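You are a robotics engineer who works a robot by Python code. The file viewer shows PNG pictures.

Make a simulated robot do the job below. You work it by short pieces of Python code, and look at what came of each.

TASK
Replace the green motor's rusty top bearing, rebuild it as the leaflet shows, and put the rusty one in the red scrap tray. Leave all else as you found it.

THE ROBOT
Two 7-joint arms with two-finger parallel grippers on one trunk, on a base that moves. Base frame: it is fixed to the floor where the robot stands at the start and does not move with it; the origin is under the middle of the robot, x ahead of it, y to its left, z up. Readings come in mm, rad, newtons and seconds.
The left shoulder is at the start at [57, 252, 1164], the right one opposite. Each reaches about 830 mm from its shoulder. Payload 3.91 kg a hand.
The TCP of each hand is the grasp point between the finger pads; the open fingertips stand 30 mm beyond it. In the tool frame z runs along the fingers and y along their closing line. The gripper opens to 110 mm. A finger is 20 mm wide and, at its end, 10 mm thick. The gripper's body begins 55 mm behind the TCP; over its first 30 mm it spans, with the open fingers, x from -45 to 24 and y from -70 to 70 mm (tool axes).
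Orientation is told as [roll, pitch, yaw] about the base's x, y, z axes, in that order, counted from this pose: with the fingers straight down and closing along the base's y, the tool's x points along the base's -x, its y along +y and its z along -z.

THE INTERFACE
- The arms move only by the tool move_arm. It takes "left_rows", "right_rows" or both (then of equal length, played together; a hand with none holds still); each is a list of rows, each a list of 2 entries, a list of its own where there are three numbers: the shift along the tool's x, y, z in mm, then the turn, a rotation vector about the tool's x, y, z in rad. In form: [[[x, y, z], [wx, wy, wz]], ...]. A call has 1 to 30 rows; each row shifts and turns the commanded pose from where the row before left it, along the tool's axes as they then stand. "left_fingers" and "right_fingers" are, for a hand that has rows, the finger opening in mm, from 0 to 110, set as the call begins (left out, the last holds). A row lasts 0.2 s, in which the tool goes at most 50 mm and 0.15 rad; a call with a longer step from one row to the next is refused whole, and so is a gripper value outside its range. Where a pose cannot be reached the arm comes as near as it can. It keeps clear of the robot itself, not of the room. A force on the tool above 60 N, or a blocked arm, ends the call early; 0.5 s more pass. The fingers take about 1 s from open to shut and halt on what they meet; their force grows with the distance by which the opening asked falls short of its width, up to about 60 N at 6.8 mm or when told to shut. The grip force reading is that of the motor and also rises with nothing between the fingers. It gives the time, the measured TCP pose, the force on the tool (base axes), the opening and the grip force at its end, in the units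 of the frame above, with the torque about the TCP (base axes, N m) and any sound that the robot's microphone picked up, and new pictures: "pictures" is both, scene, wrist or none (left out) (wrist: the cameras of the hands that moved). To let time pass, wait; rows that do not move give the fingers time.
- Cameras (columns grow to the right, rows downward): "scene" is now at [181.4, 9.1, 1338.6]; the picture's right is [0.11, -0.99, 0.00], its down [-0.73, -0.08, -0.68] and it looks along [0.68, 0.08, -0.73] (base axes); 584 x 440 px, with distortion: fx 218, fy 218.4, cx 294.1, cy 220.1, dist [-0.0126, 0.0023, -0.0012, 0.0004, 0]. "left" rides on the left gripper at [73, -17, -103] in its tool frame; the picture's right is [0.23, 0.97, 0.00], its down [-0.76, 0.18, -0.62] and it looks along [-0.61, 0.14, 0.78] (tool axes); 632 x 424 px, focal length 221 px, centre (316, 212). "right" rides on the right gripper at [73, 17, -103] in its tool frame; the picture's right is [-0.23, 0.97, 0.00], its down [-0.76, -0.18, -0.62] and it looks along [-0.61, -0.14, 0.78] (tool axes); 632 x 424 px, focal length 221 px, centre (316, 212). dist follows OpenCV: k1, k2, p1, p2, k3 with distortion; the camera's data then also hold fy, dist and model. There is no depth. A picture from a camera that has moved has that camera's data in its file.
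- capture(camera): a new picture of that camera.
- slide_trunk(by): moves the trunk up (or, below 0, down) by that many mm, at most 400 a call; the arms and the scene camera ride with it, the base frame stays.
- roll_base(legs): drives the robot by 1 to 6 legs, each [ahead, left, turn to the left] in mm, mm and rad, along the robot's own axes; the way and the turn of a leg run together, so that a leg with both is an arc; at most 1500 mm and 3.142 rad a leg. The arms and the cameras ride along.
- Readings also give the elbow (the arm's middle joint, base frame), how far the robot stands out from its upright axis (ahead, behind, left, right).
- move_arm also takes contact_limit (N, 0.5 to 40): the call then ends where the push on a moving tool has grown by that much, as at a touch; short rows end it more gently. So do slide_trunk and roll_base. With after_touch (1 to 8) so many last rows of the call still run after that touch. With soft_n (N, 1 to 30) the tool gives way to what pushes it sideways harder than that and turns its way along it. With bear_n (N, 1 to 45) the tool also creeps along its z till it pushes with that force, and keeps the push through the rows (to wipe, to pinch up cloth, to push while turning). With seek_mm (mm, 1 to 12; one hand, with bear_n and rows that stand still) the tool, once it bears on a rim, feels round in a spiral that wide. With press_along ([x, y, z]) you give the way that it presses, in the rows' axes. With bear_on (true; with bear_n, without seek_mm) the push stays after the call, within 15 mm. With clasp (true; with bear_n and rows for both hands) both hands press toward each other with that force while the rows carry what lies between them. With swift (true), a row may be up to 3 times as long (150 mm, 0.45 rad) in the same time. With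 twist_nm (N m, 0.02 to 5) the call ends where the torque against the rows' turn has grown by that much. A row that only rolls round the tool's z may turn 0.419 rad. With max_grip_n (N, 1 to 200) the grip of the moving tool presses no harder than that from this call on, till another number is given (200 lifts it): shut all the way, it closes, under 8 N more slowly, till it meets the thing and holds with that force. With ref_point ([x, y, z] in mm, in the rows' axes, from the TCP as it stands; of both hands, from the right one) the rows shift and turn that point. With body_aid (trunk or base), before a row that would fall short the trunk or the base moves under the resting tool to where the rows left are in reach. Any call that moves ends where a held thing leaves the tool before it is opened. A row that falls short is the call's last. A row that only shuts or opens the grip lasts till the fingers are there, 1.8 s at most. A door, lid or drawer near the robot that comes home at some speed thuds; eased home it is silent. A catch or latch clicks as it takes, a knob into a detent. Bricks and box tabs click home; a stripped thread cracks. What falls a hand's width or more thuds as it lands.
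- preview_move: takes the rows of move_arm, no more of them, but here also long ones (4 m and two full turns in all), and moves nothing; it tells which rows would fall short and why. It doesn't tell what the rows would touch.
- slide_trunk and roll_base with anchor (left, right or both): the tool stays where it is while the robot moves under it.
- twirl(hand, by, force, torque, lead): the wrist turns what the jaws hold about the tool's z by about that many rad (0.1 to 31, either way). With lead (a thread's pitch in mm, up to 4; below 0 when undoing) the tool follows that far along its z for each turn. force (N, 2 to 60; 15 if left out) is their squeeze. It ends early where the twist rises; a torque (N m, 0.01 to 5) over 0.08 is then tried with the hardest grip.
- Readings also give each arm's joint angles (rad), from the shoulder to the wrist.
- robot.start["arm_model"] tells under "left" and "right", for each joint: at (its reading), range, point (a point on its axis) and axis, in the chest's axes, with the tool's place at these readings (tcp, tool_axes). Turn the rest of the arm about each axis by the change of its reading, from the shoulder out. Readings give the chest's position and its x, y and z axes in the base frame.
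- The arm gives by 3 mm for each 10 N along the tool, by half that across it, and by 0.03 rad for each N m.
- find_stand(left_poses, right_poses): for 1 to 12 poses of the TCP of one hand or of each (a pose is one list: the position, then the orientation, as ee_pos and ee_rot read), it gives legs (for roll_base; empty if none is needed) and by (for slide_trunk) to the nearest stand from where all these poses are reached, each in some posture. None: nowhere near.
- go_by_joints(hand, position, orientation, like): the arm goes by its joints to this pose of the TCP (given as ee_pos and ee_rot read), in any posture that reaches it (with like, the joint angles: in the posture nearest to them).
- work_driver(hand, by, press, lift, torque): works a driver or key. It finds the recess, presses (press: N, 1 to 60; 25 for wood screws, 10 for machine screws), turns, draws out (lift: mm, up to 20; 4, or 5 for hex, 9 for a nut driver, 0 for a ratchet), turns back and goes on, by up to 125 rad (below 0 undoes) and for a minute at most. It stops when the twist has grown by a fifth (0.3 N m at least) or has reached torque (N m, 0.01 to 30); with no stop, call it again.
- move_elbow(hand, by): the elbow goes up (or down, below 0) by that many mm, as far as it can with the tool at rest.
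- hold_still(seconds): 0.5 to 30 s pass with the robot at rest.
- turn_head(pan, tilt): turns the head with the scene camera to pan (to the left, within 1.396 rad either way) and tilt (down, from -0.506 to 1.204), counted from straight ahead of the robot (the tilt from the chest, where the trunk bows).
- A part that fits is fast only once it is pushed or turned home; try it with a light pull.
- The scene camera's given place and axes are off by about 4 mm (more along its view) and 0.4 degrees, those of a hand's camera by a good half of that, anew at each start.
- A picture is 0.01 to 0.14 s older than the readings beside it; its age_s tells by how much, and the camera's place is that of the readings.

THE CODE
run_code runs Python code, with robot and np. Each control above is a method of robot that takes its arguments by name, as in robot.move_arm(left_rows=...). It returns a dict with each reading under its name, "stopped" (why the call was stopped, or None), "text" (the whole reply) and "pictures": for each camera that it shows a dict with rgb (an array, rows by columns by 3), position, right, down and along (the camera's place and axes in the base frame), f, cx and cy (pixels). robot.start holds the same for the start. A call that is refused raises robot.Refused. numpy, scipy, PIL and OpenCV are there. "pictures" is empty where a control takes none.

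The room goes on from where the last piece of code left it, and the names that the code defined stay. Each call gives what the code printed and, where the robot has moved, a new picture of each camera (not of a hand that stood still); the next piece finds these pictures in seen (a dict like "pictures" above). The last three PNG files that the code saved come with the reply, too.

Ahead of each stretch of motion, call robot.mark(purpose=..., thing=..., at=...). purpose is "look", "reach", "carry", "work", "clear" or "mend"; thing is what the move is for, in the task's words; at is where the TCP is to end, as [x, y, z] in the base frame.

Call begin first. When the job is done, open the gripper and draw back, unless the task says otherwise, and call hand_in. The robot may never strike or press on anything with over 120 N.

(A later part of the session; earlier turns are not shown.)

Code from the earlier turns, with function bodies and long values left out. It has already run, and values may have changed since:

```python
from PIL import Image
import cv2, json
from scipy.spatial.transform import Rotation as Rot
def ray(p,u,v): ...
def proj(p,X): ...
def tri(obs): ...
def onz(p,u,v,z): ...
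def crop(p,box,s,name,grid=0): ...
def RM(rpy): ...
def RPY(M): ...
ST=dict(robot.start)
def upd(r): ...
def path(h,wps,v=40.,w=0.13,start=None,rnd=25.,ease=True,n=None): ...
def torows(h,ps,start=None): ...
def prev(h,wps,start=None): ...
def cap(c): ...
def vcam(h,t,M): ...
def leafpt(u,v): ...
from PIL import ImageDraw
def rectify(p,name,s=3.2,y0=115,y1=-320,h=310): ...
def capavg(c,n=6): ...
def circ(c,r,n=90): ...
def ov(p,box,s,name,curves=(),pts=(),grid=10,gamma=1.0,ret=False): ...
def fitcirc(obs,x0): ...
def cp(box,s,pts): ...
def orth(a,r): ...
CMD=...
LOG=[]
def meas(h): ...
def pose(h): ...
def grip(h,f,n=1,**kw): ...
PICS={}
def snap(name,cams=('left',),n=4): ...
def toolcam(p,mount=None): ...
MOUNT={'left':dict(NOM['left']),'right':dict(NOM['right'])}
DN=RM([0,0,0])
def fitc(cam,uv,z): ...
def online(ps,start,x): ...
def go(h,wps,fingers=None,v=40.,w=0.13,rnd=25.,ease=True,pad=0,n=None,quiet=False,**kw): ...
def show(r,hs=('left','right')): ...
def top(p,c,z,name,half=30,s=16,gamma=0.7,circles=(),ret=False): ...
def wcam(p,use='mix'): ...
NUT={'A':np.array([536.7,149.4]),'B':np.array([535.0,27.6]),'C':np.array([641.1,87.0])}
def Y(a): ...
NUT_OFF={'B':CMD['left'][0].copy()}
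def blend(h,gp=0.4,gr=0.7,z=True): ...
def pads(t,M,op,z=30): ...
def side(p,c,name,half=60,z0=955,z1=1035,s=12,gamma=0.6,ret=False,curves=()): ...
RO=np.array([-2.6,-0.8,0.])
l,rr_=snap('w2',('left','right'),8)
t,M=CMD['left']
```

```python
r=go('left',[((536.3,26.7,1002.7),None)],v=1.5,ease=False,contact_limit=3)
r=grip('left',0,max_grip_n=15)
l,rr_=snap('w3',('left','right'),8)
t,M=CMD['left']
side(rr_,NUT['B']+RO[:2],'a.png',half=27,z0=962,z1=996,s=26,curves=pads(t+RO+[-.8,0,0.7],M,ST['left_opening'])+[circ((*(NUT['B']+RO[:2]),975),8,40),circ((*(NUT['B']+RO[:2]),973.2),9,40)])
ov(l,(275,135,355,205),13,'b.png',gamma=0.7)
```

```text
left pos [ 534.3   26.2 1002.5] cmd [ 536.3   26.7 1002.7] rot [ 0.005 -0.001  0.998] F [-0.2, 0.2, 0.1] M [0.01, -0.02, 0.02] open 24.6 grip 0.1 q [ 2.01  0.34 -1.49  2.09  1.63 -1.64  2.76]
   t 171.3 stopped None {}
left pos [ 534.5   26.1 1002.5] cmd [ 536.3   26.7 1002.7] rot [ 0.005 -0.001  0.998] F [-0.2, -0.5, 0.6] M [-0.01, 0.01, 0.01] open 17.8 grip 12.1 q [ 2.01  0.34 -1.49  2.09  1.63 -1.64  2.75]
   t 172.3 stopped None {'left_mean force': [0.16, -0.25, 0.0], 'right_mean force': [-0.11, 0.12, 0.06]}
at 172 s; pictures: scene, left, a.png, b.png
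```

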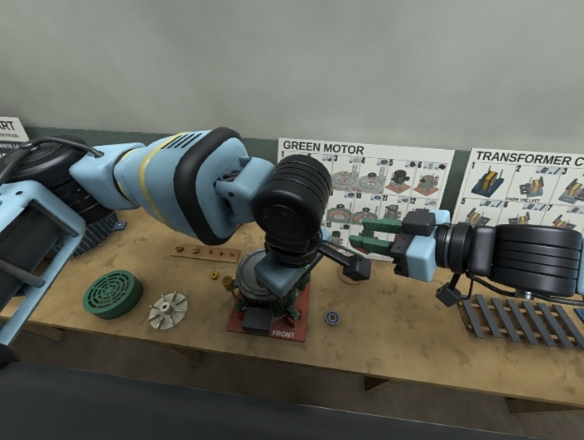

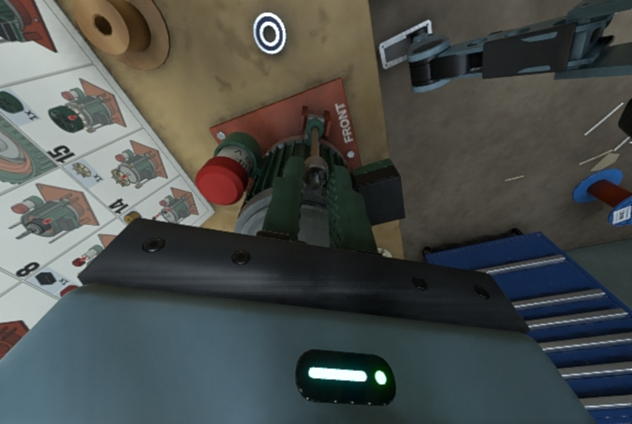

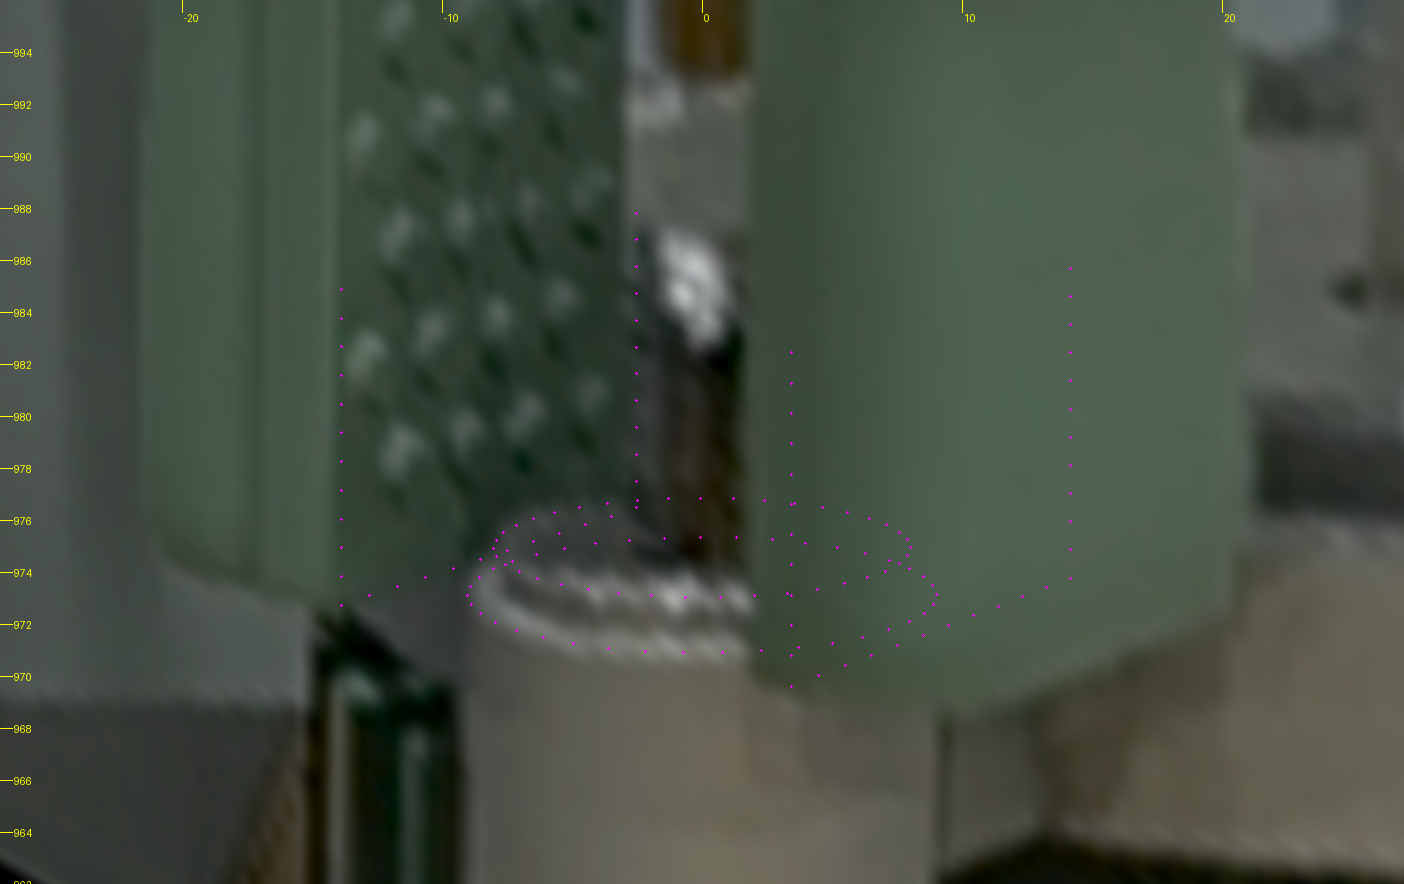

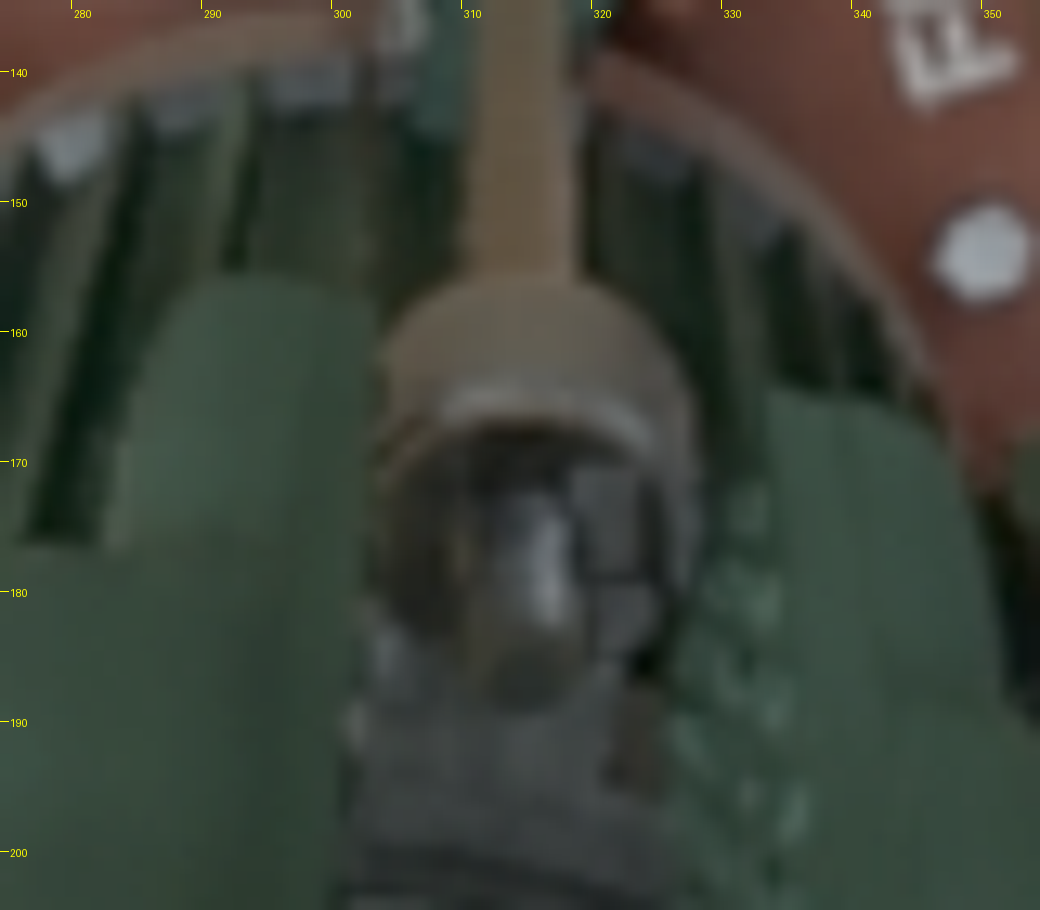

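```python
def WT(yaw,rx=0.015,ry=0.010): return Y(yaw)@Rot.from_rotvec([rx,ry,0]).as_matrix()
def tipat(xy,z,M,d=30.): return np.array([xy[0],xy[1],z])-M@np.array([0,0,d])
robot.mark(purpose='mend',thing="front right washer",at=[535.3,27.3,1003])
r=grip('left',21.5)
blend('left',0.6,1.0,z=False);print(CMD['left'][0])
M=WT(0.62)
r=go('left',[(CMD['left'][0]+[0,0,3],None),(tipat(NUT['B'],976.5,M),M)],v=4,w=0.12,rnd=1)
r=go('left',[(tipat(NUT['B'],971.3,M),M)],v=0.7,ease=False,contact_limit=1.5)
l,rr_=snap('w4',('left','right'),8)
t,M=CMD['left']
side(rr_,NUT['B']+RO[:2],'a.png',half=27,z0=962,z1=996,s=26,curves=pads(t+RO,M,ST['left_opening'])+[circ((*(NUT['B']+RO[:2]),975),8,40),circ((*(NUT['B']+RO[:2]),973.2),9,40)])
ov(l,(275,135,355,205),13,'b.png',gamma=0.7)
```

```text
left pos [ 534.4   26.1 1002.5] cmd [ 536.3   26.7 1002.7] rot [ 0.005 -0.001  0.998] F [-0.1, -0.3, 0.1] M [0.03, -0.03, 0.01] open 21.4 grip 0.1 q [ 2.01  0.34 -1.49  2.09  1.63 -1.64  2.75]
   t 172.9 stopped None {'left_mean force': [0.38, -0.12, 0.23], 'right_mean force': [-0.27, 0.0, -0.19]}
[ 535.16   26.34 1002.7 ]
left pos [ 534.4   28.1 1007.1] cmd [ 535.2   27.8 1006.5] rot [-0.022  0.01   0.615] F [-0.7, -0.1, -0.3] M [0.0, 0.0, -0.02] open 21.4 grip 0.0 q [ 2.    0.35 -1.46  2.1   1.62 -1.64  2.37]
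   t 174.6 stopped None {}
left pos [ 535.    27.3 1004.7] cmd [ 535.2   27.8 1004.7] rot [-0.019  0.009  0.618] F [0.1, 0.0, 0.2] M [0.03, -0.03, 0.01] open 21.4 grip 0.2 q [ 1.99  0.35 -1.47  2.1   1.61 -1.64  2.37]
   t 176.4 stopped stopped in row 7 (left hand): the force on the tool changed by as much as was asked; the commanded pose now lies on the row's line, as far along as the tool got {}
at 176 s; pictures: scene, left, a.png, b.png
```

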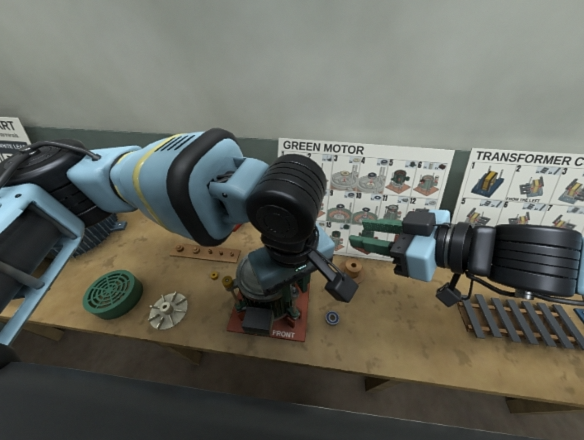

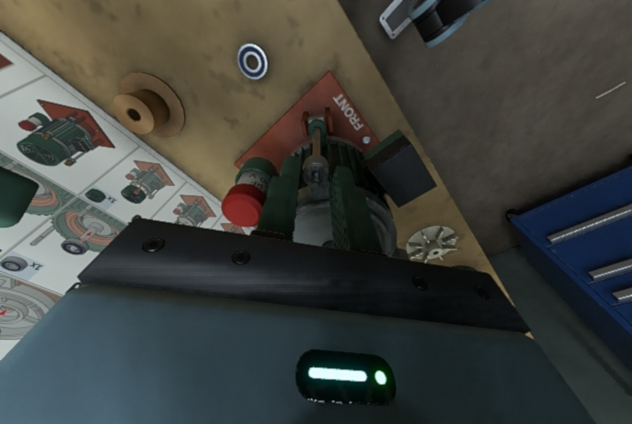

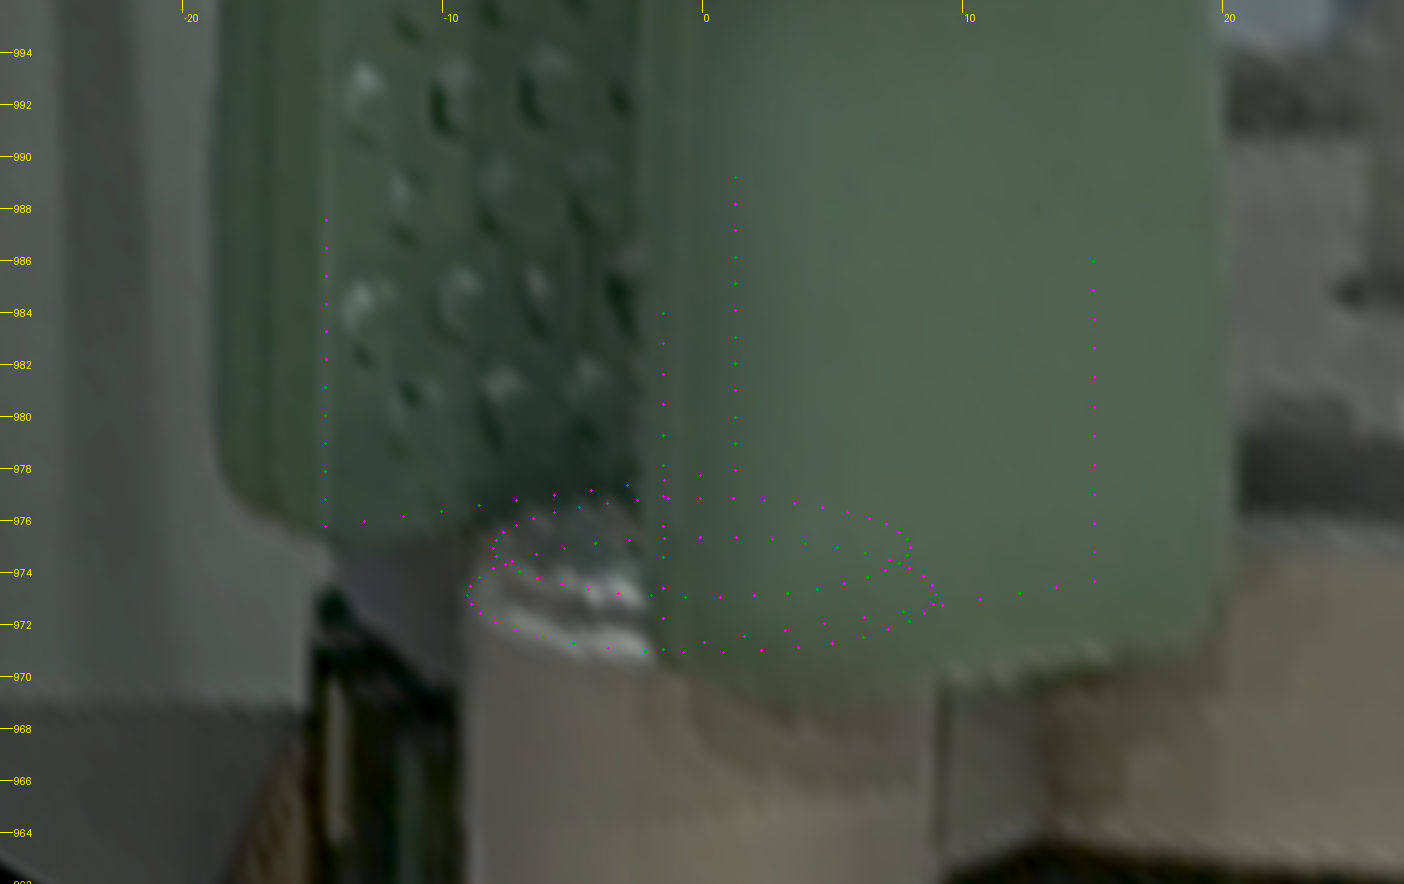

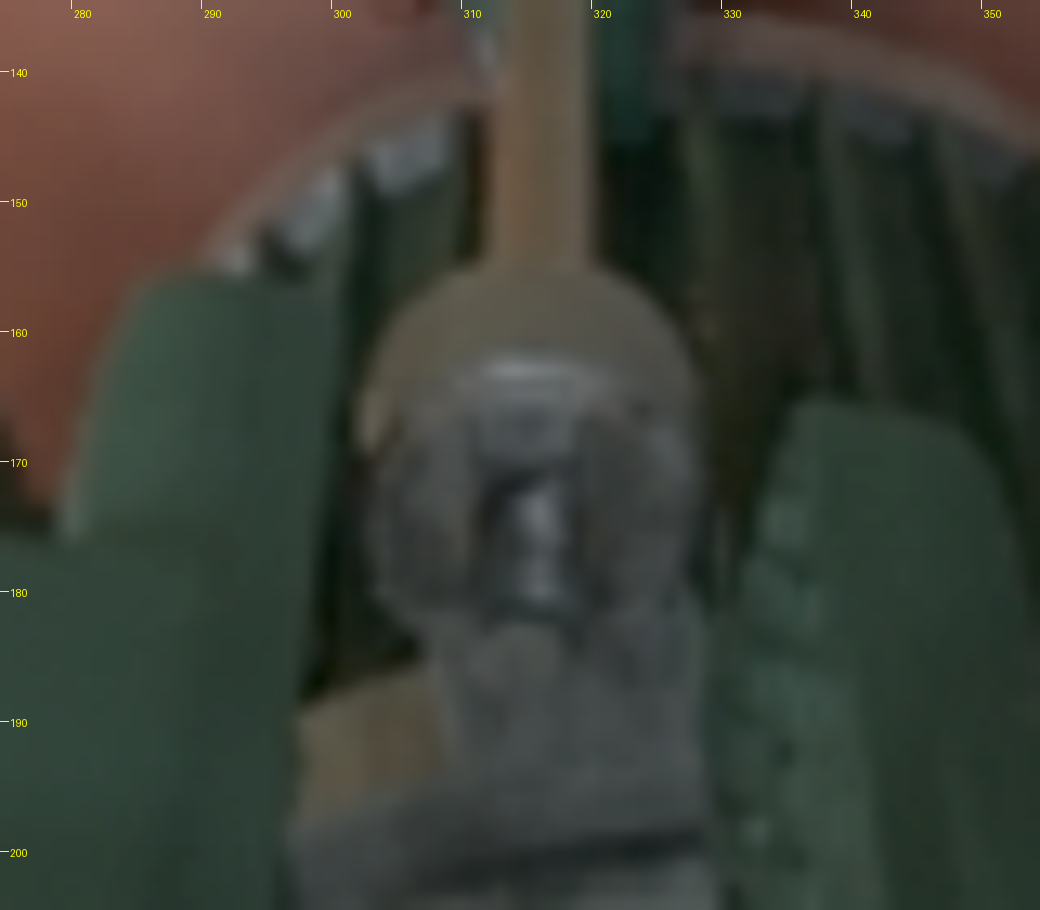

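```python
robot.mark(purpose='reach',thing="front right washer",at=[535.2,27.8,1004])
r=grip('left',0,max_grip_n=10)
l,rr_=snap('w5',('left','right'),8)
t,M=CMD['left']
side(rr_,NUT['B']+RO[:2],'a.png',half=27,z0=962,z1=996,s=26,curves=pads(t+RO,M,ST['left_opening'])+[circ((*(NUT['B']+RO[:2]),975),8,40),circ((*(NUT['B']+RO[:2]),973.2),9,40)])
ov(l,(275,135,355,205),13,'b.png',gamma=0.7)
```

```text
left pos [ 534.9   27.4 1004.8] cmd [ 535.2   27.8 1004.7] rot [-0.019  0.009  0.618] F [-0.6, 1.2, 0.3] M [0.01, 0.03, -0.01] open 14.3 grip 10.8 q [ 1.99  0.35 -1.47  2.1   1.61 -1.64  2.37]
   t 177.4 stopped None {'left_mean force': [-0.18, 0.01, 0.15], 'right_mean force': [0.17, 0.08, -0.01]}
at 177 s; pictures: scene, left, a.png, b.png
```

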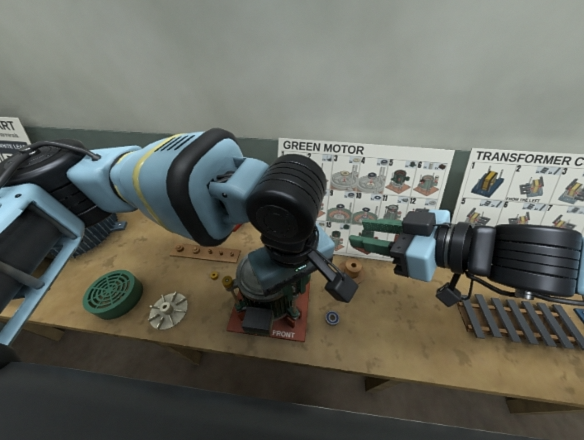

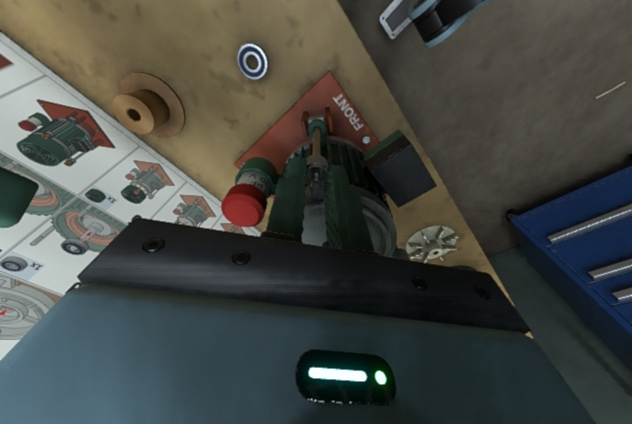

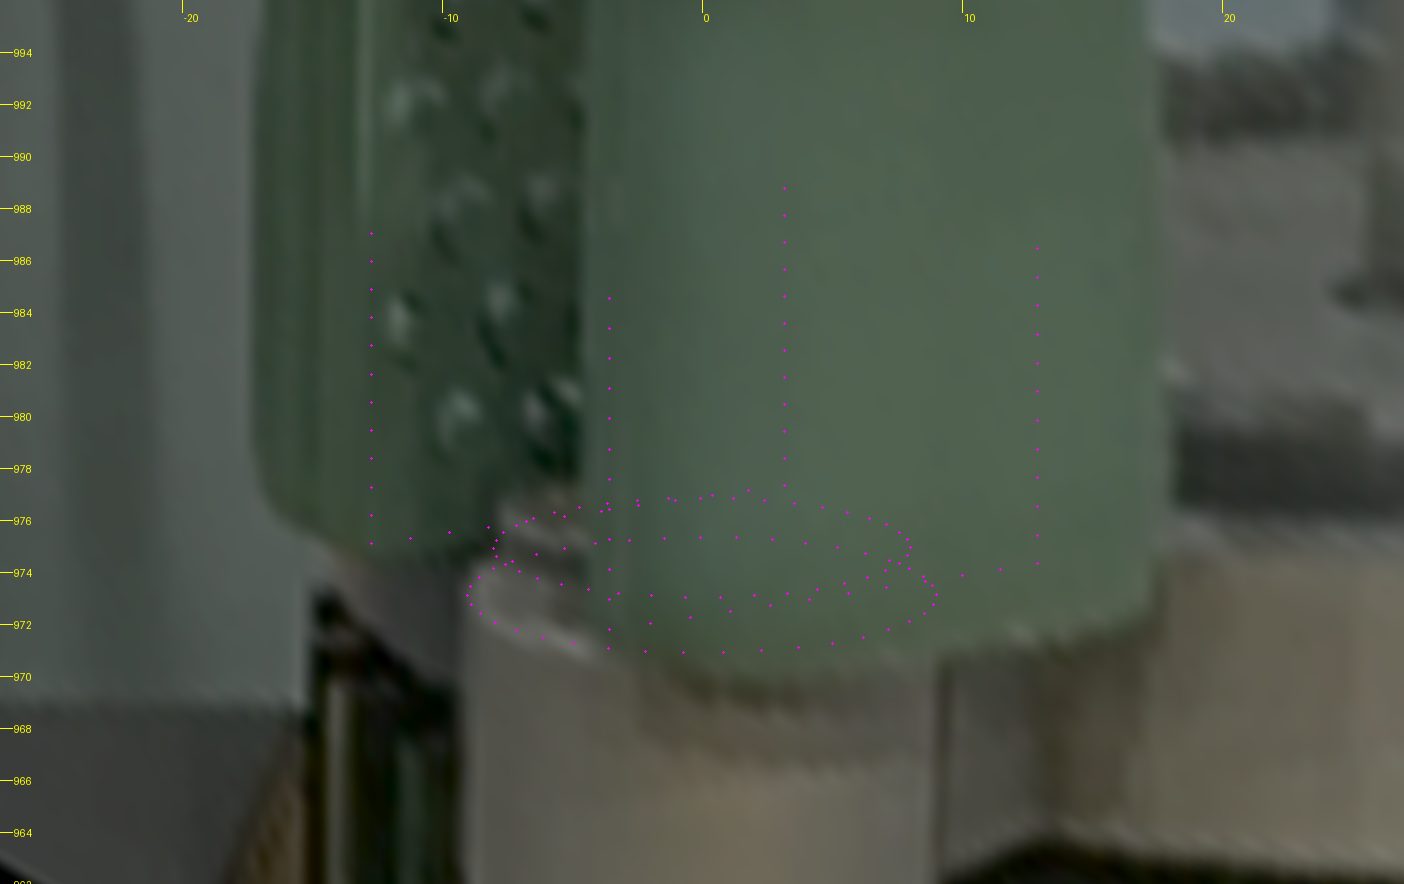

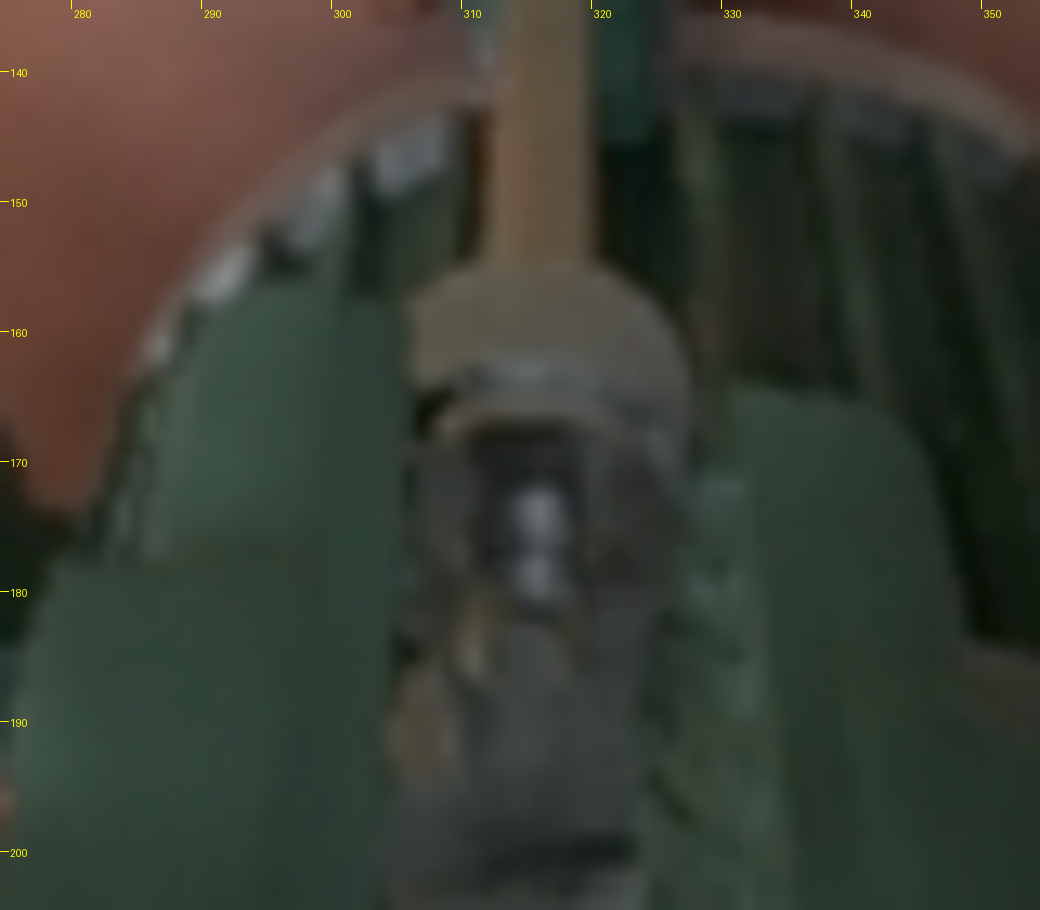

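```python
W_ON={'B':(CMD['left'][0].copy(),CMD['left'][1].copy())}
robot.mark(purpose='carry',thing="front right washer",at=[693,220,862])
r=go('left',[(CMD['left'][0]+[0,0,8],None)],v=2.5,ease=False,contact_limit=4)
l,rr_,s_=snap('w6',('left','right','scene'),8)
t,M=CMD['left']
side(rr_,NUT['B']+RO[:2],'a.png',half=27,z0=962,z1=996,s=26)
ov(l,(275,135,355,205),13,'b.png',gamma=0.7)
```

```text
left pos [ 536.    27.8 1012.2] cmd [ 535.2   27.8 1012.7] rot [-0.019  0.009  0.618] F [-1.3, -0.5, -0.1] M [0.02, 0.0, 0.0] open 14.3 grip 10.4 q [ 2.    0.35 -1.46  2.1   1.63 -1.65  2.37]
   t 178.6 stopped None {}
at 179 s; pictures: scene, left, a.png, b.png
```

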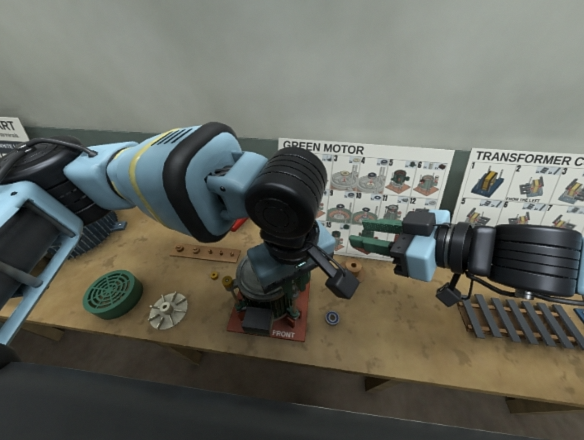

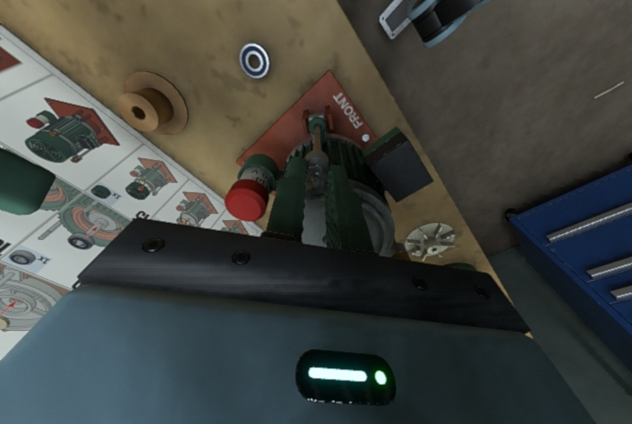

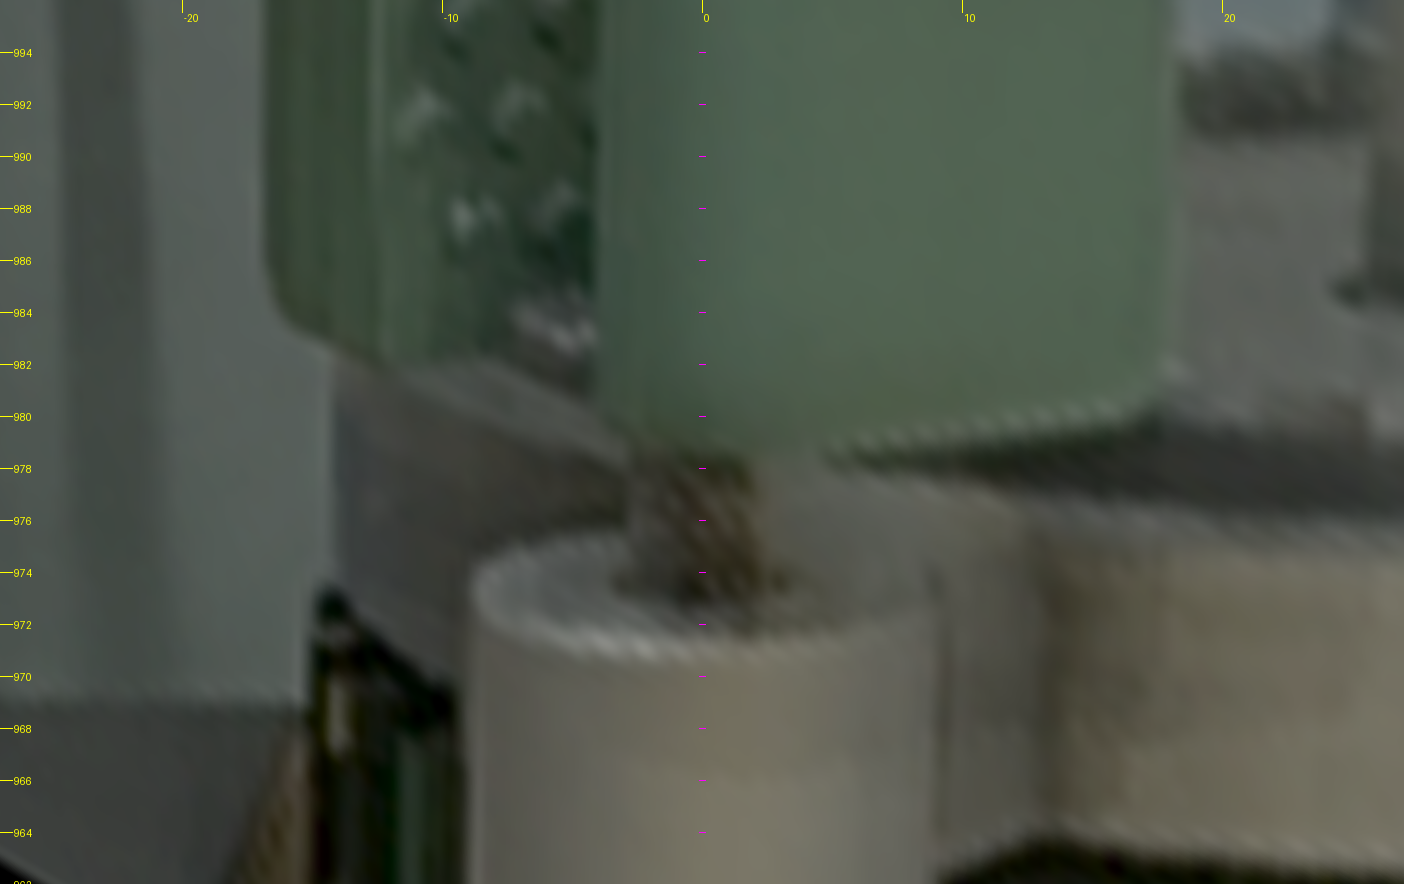

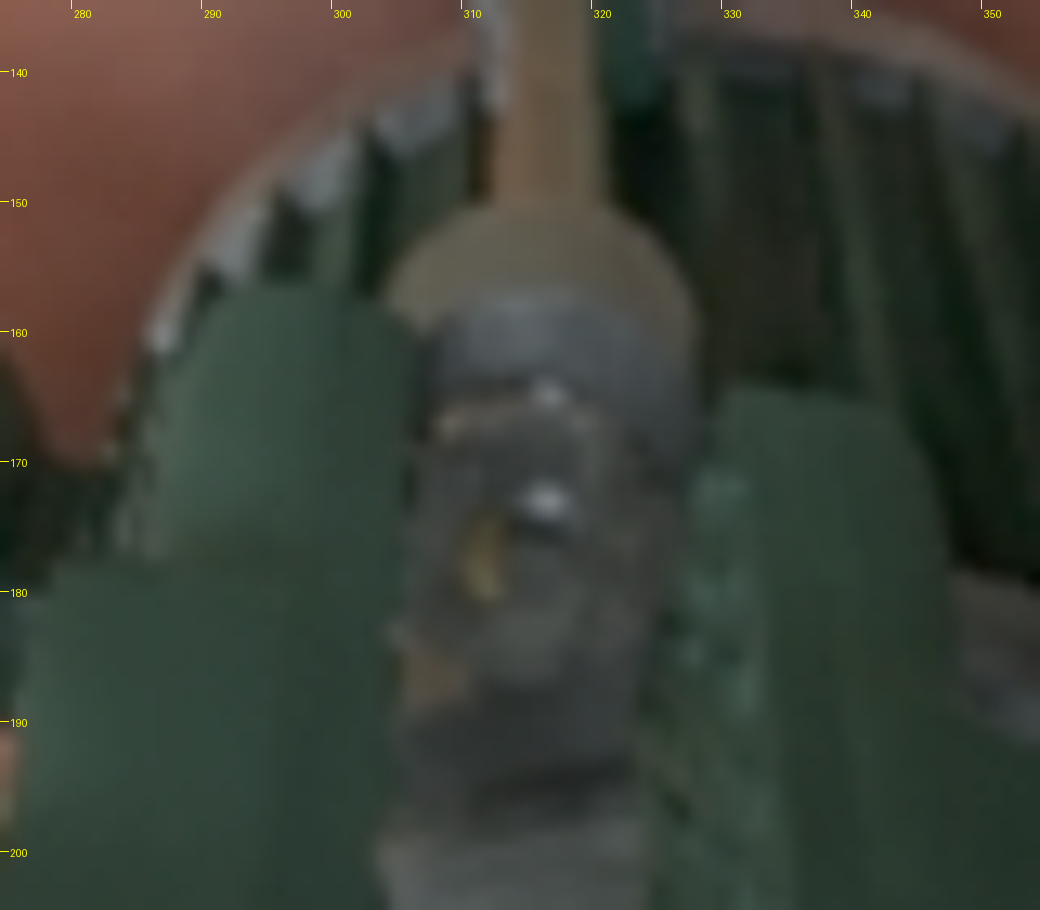

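```python
ov(PICS['b2_l'],(490,115,632,185),10,'a.png',gamma=0.7)
ov(PICS['c4_l'],(0,225,100,285),12,'b.png',gamma=0.8)
ov(PICS['w6_s'],(165,235,245,275),16,'c.png',gamma=0.9)
```

```text
at 179 s; pictures: a.png, b.png, c.png
```

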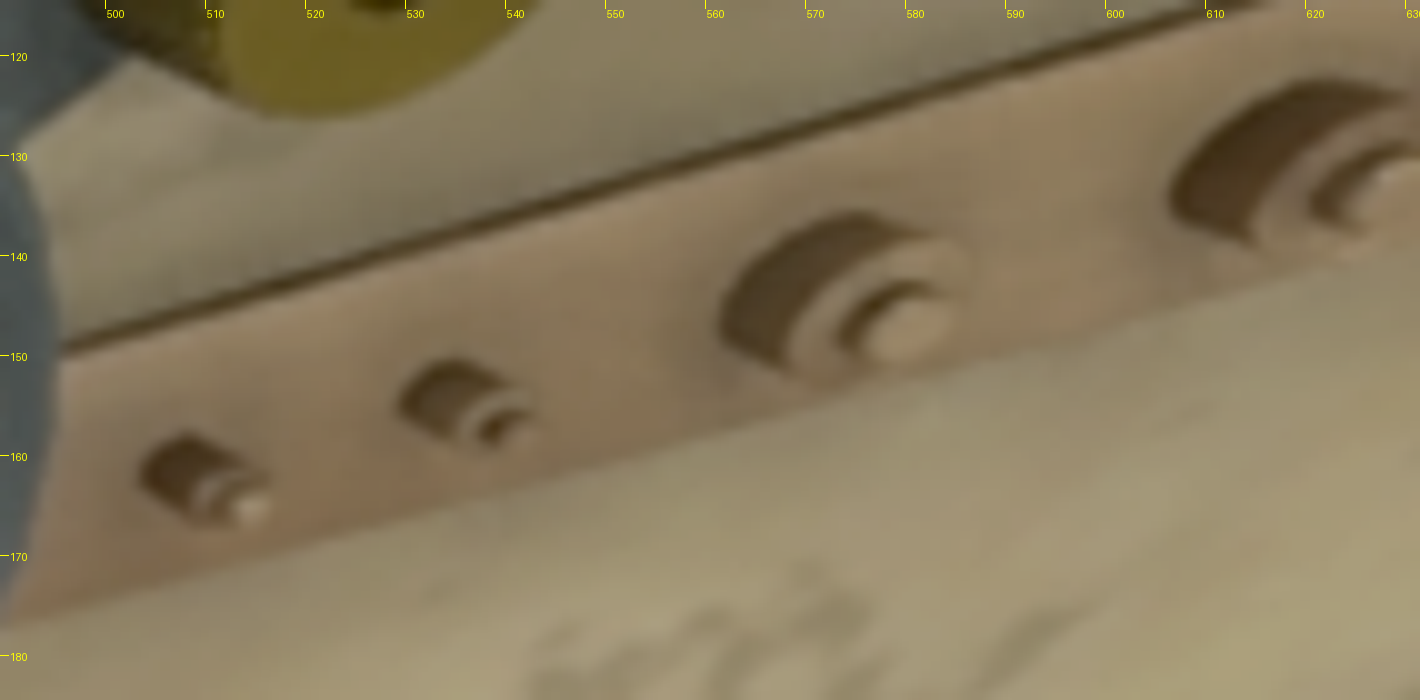

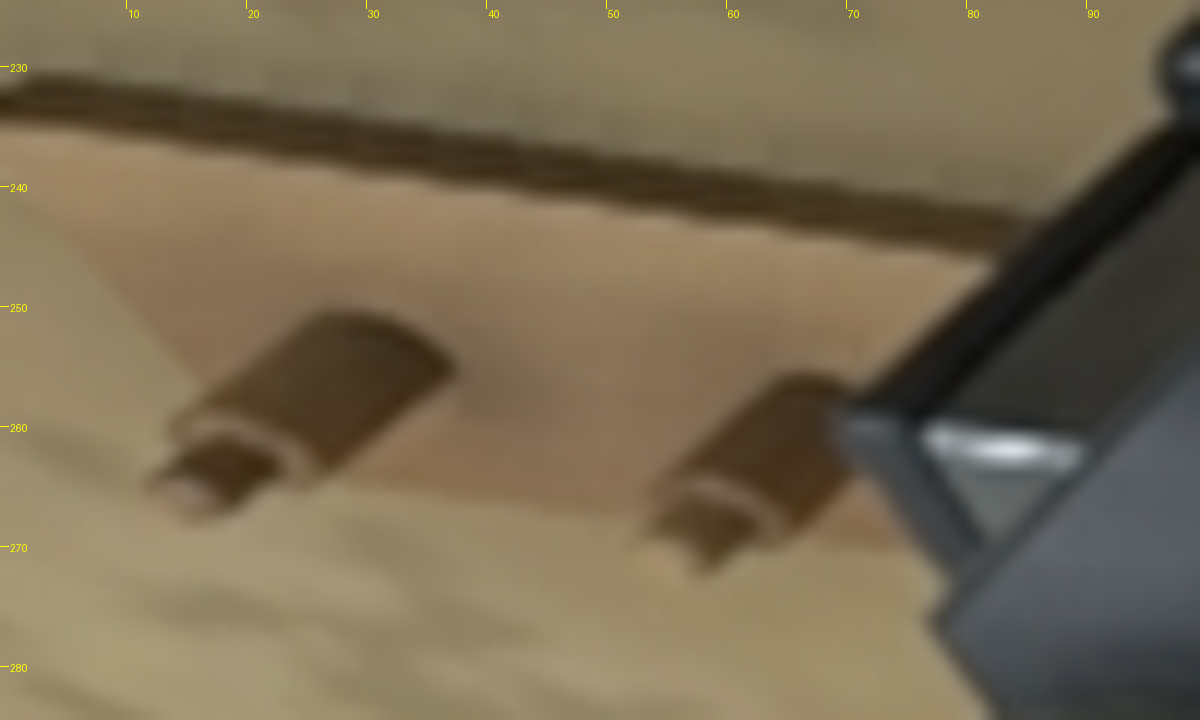

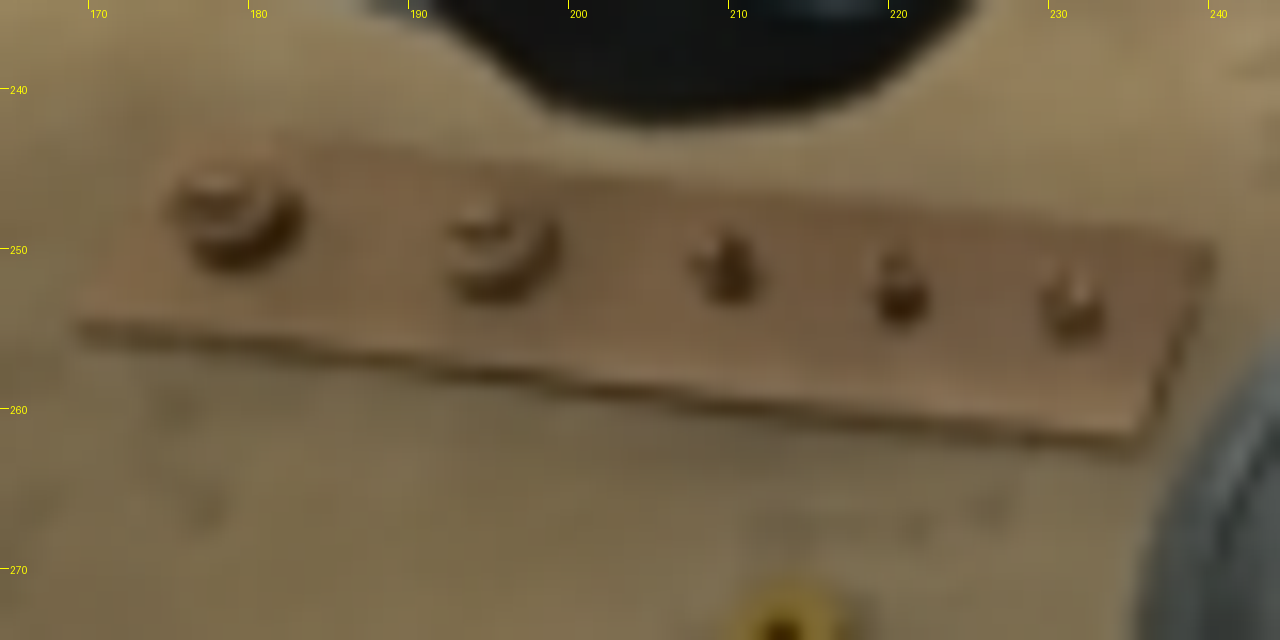

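```python
b2=PICS['b2_l'];b2['cmd']=b2['meas']
cb2,cc4,cf1=wcam(b2),wcam(PICS['c4_l'],'meas'),wcam(PICS['f1_l'])
print('p2 top',tri([(cb2,514.6,165.2),(cc4,55.5,270.8),(cf1,393.2,206)]))
print('p1 top?',onz(cc4,14.8,265.5,838),'p2',onz(cc4,55.5,270.8,838))
print('p4 top',tri([(cb2,580.2,147.3),(cf1,430.5,214.6)]))
for z in (836,838,840): print(z,onz(cb2,514.6,165.2,z),onz(cc4,55.5,270.8,z),onz(cc4,14.8,265.5,z),onz(cf1,393.2,206,z))
side(cc4,(694,222),'a.png',half=45,z0=812,z1=850,s=16,gamma=0.9)
```

```text
p2 top (array([691.8913, 254.9641, 841.9475]), [[0.6, 0.6], [0.0, -1.3], [-0.0, 0.1]])
p1 top? [700.3468 214.4062 838.    ] p2 [701.0314 247.8575 838.    ]
p4 top (array([698.9625, 335.5456, 834.1619]), [[-0.4, 0.2], [0.3, -0.1]])
836 [695.5147 258.4242 836.    ] [704.5073 244.7657 836.    ] [703.8125 210.8112 836.    ] [695.4537 258.5359 836.    ]
838 [693.8686 256.9492 838.    ] [701.0314 247.8575 838.    ] [700.3468 214.4062 838.    ] [694.1868 257.3271 838.    ]
840 [692.2224 255.4742 840.    ] [697.5554 250.9493 840.    ] [696.8812 218.0013 840.    ] [692.9198 256.1183 840.    ]
at 179 s; pictures: a.png
```

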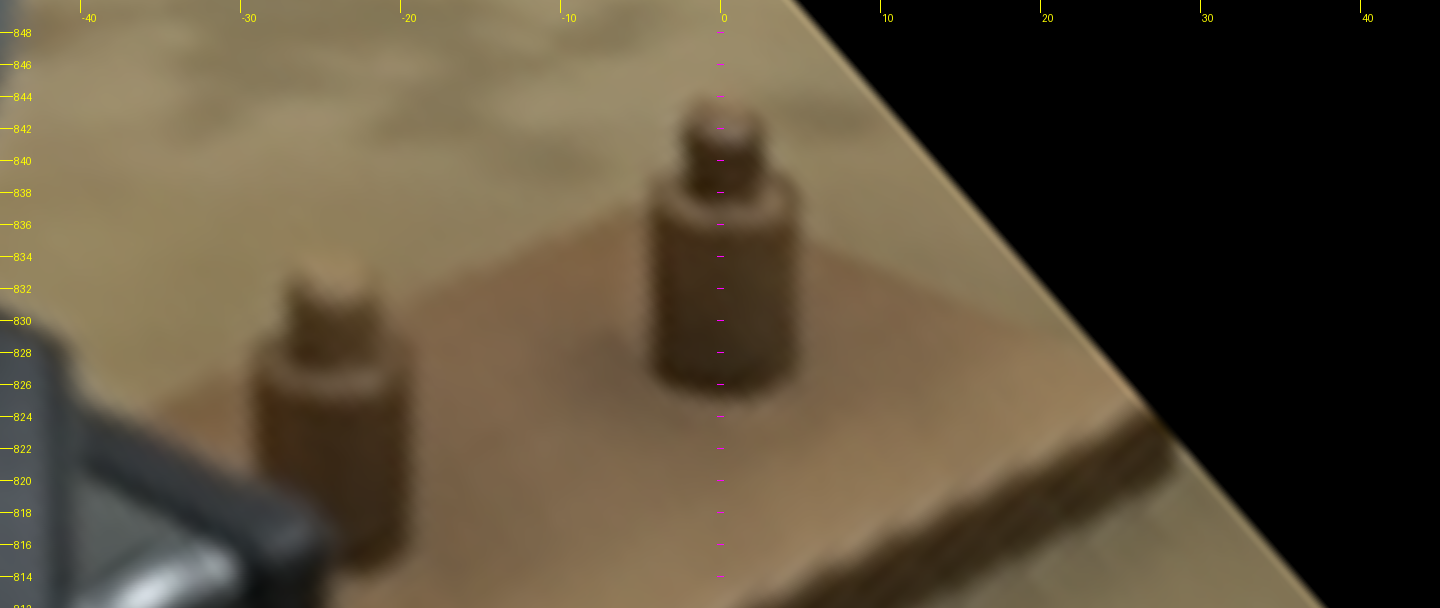

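```python
PEG={1:np.array([693.5,222.5]),2:np.array([693.5,254.5]),3:np.array([694,286.5]),4:np.array([695,331]),5:np.array([695.5,381])}
t,M=CMD['left']
r=go('left',[(t+[0,0,12],None)],v=4,ease=False,quiet=True)
r=go('left',[(t+[0,0,50],None),((620,170,1060),None),((693.5,222.5,990),None),(tipat(PEG[1],885,M),None)],v=40,rnd=22)
la=snap('p0',n=6)
M=WT(0)
r=go('left',[(tipat(PEG[1],862,M),M)],v=8,w=0.13)
lb=snap('p1',n=6)
a=ov(la,(275,115,365,205),8,None,gamma=0.8,ret=True);b=ov(lb,(275,115,365,205),8,None,gamma=0.8,ret=True)
Image.fromarray(np.hstack([np.array(a),np.array(b)])).save('a.png')
```

```text
left pos [693.  223.  914.3] cmd [693.5 223.  915. ] rot [-0.019  0.009  0.618] F [0.0, 0.2, 0.4] M [0.01, -0.02, 0.01] open 14.3 grip 10.3 q [ 1.79  0.77 -1.48  1.74  1.43 -1.52  1.58]
   t 182.3 stopped None {}
left pos [694.8 223.3 891.6] cmd [693.8 222.9 892. ] rot [-0.019  0.01  -0.001] F [-0.1, 0.1, -0.2] M [0.03, 0.03, -0.01] open 14.3 grip 10.2 q [ 1.79  0.76 -1.53  1.71  1.43 -1.48  0.95]
   t 184.2 stopped None {}
at 184 s; pictures: scene, left, a.png
```

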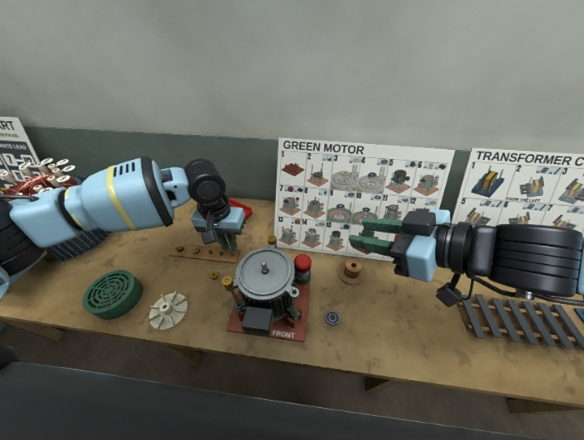

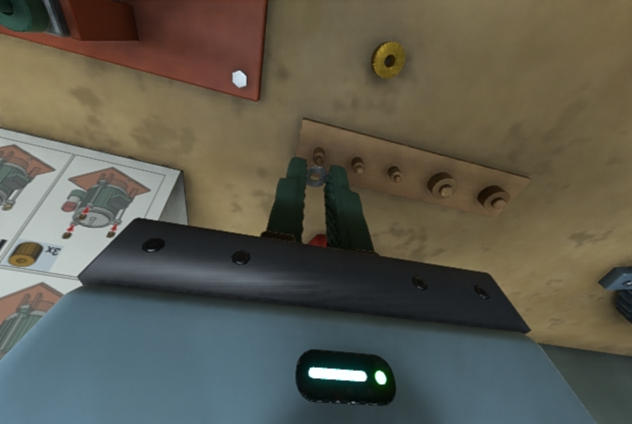

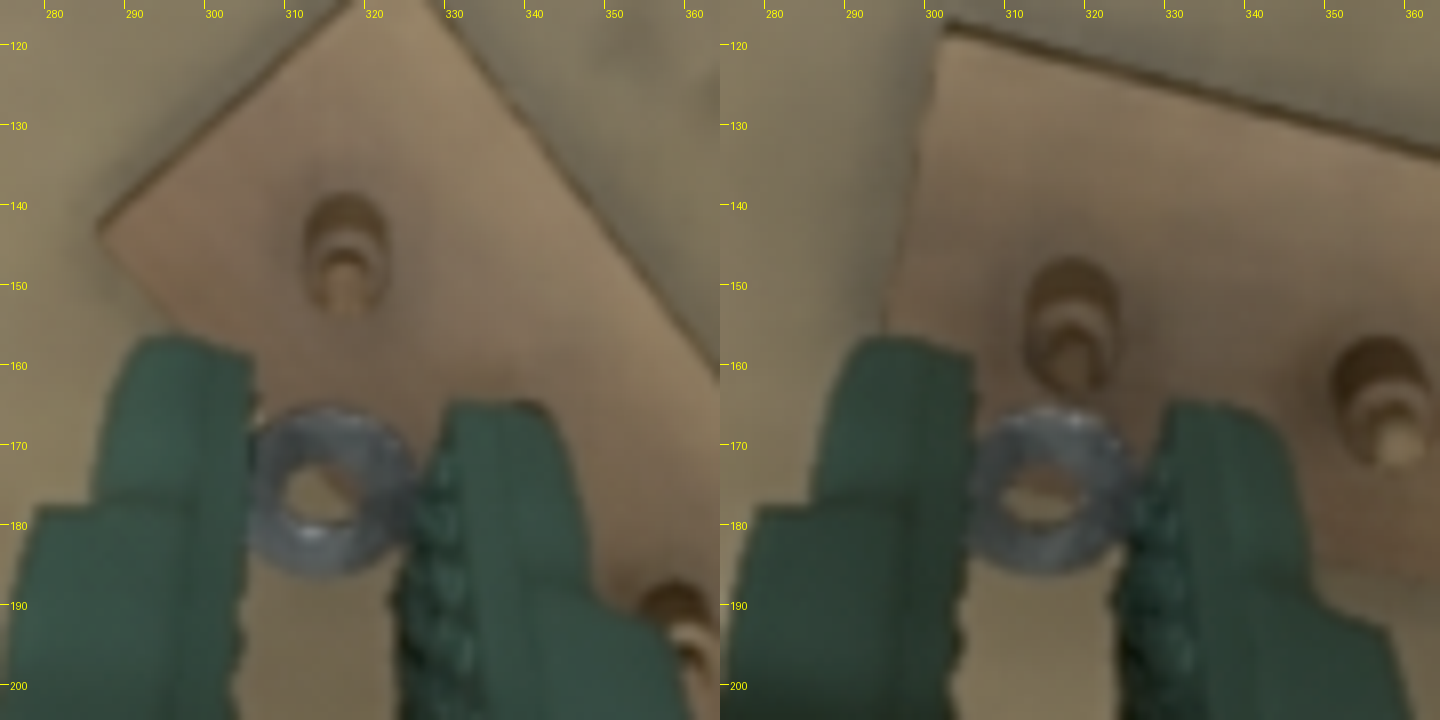

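```python
ca,cb=wcam(la),wcam(lb)
print('p1',tri([(ca,317.5,150.7),(cb,318.3,161.0),(cc4,14.8,265.5)]))
print('p1',tri([(ca,317.5,150.7),(cb,318.3,161.0)]))
print('p2',tri([(cb2,514.6,165.2),(cc4,55.5,270.8),(cf1,393.2,206),(cb,359,170)]))
for z in (838,839,840,841): print(z,onz(ca,317.5,150.7,z),onz(cb,318.3,161,z),onz(cb,359,170,z))
tc=toolcam(lb);print(onz(tc,314.8,176.3,28),onz(tc,314.8,176.3,27))
ov(lb,(295,110,540,230),6,'a.png',gamma=0.8)
ov(la,(280,120,480,300),6,'b.png',gamma=0.8)
```

```text
p1 (array([692.4112, 223.6034, 843.0637]), [[0.5, -0.2], [-0.7, -0.4], [0.7, 0.6]])
p1 (array([693.713 , 224.3818, 840.3123]), [[-0.0, 0.2], [-0.1, -0.2]])
p2 (array([692.1852, 255.2771, 841.9698]), [[0.9, 0.7], [0.6, -1.1], [0.1, 0.3], [-0.7, -1.2]])
838 [694.2585 224.9908 838.    ] [694.866  224.6898 838.    ] [694.7751 257.3084 838.    ]
839 [693.9792 224.6892 839.    ] [694.4142 224.5907 839.    ] [694.3239 257.0017 839.    ]
840 [693.6999 224.3876 840.    ] [693.9625 224.4917 840.    ] [693.8728 256.695  840.    ]
841 [693.4205 224.086  841.    ] [693.5108 224.3927 841.    ] [693.4216 256.3884 841.    ]
[-0.393  -0.1645 28.    ] [ 0.158  -0.2868 27.    ]
at 184 s; pictures: a.png, b.png
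```

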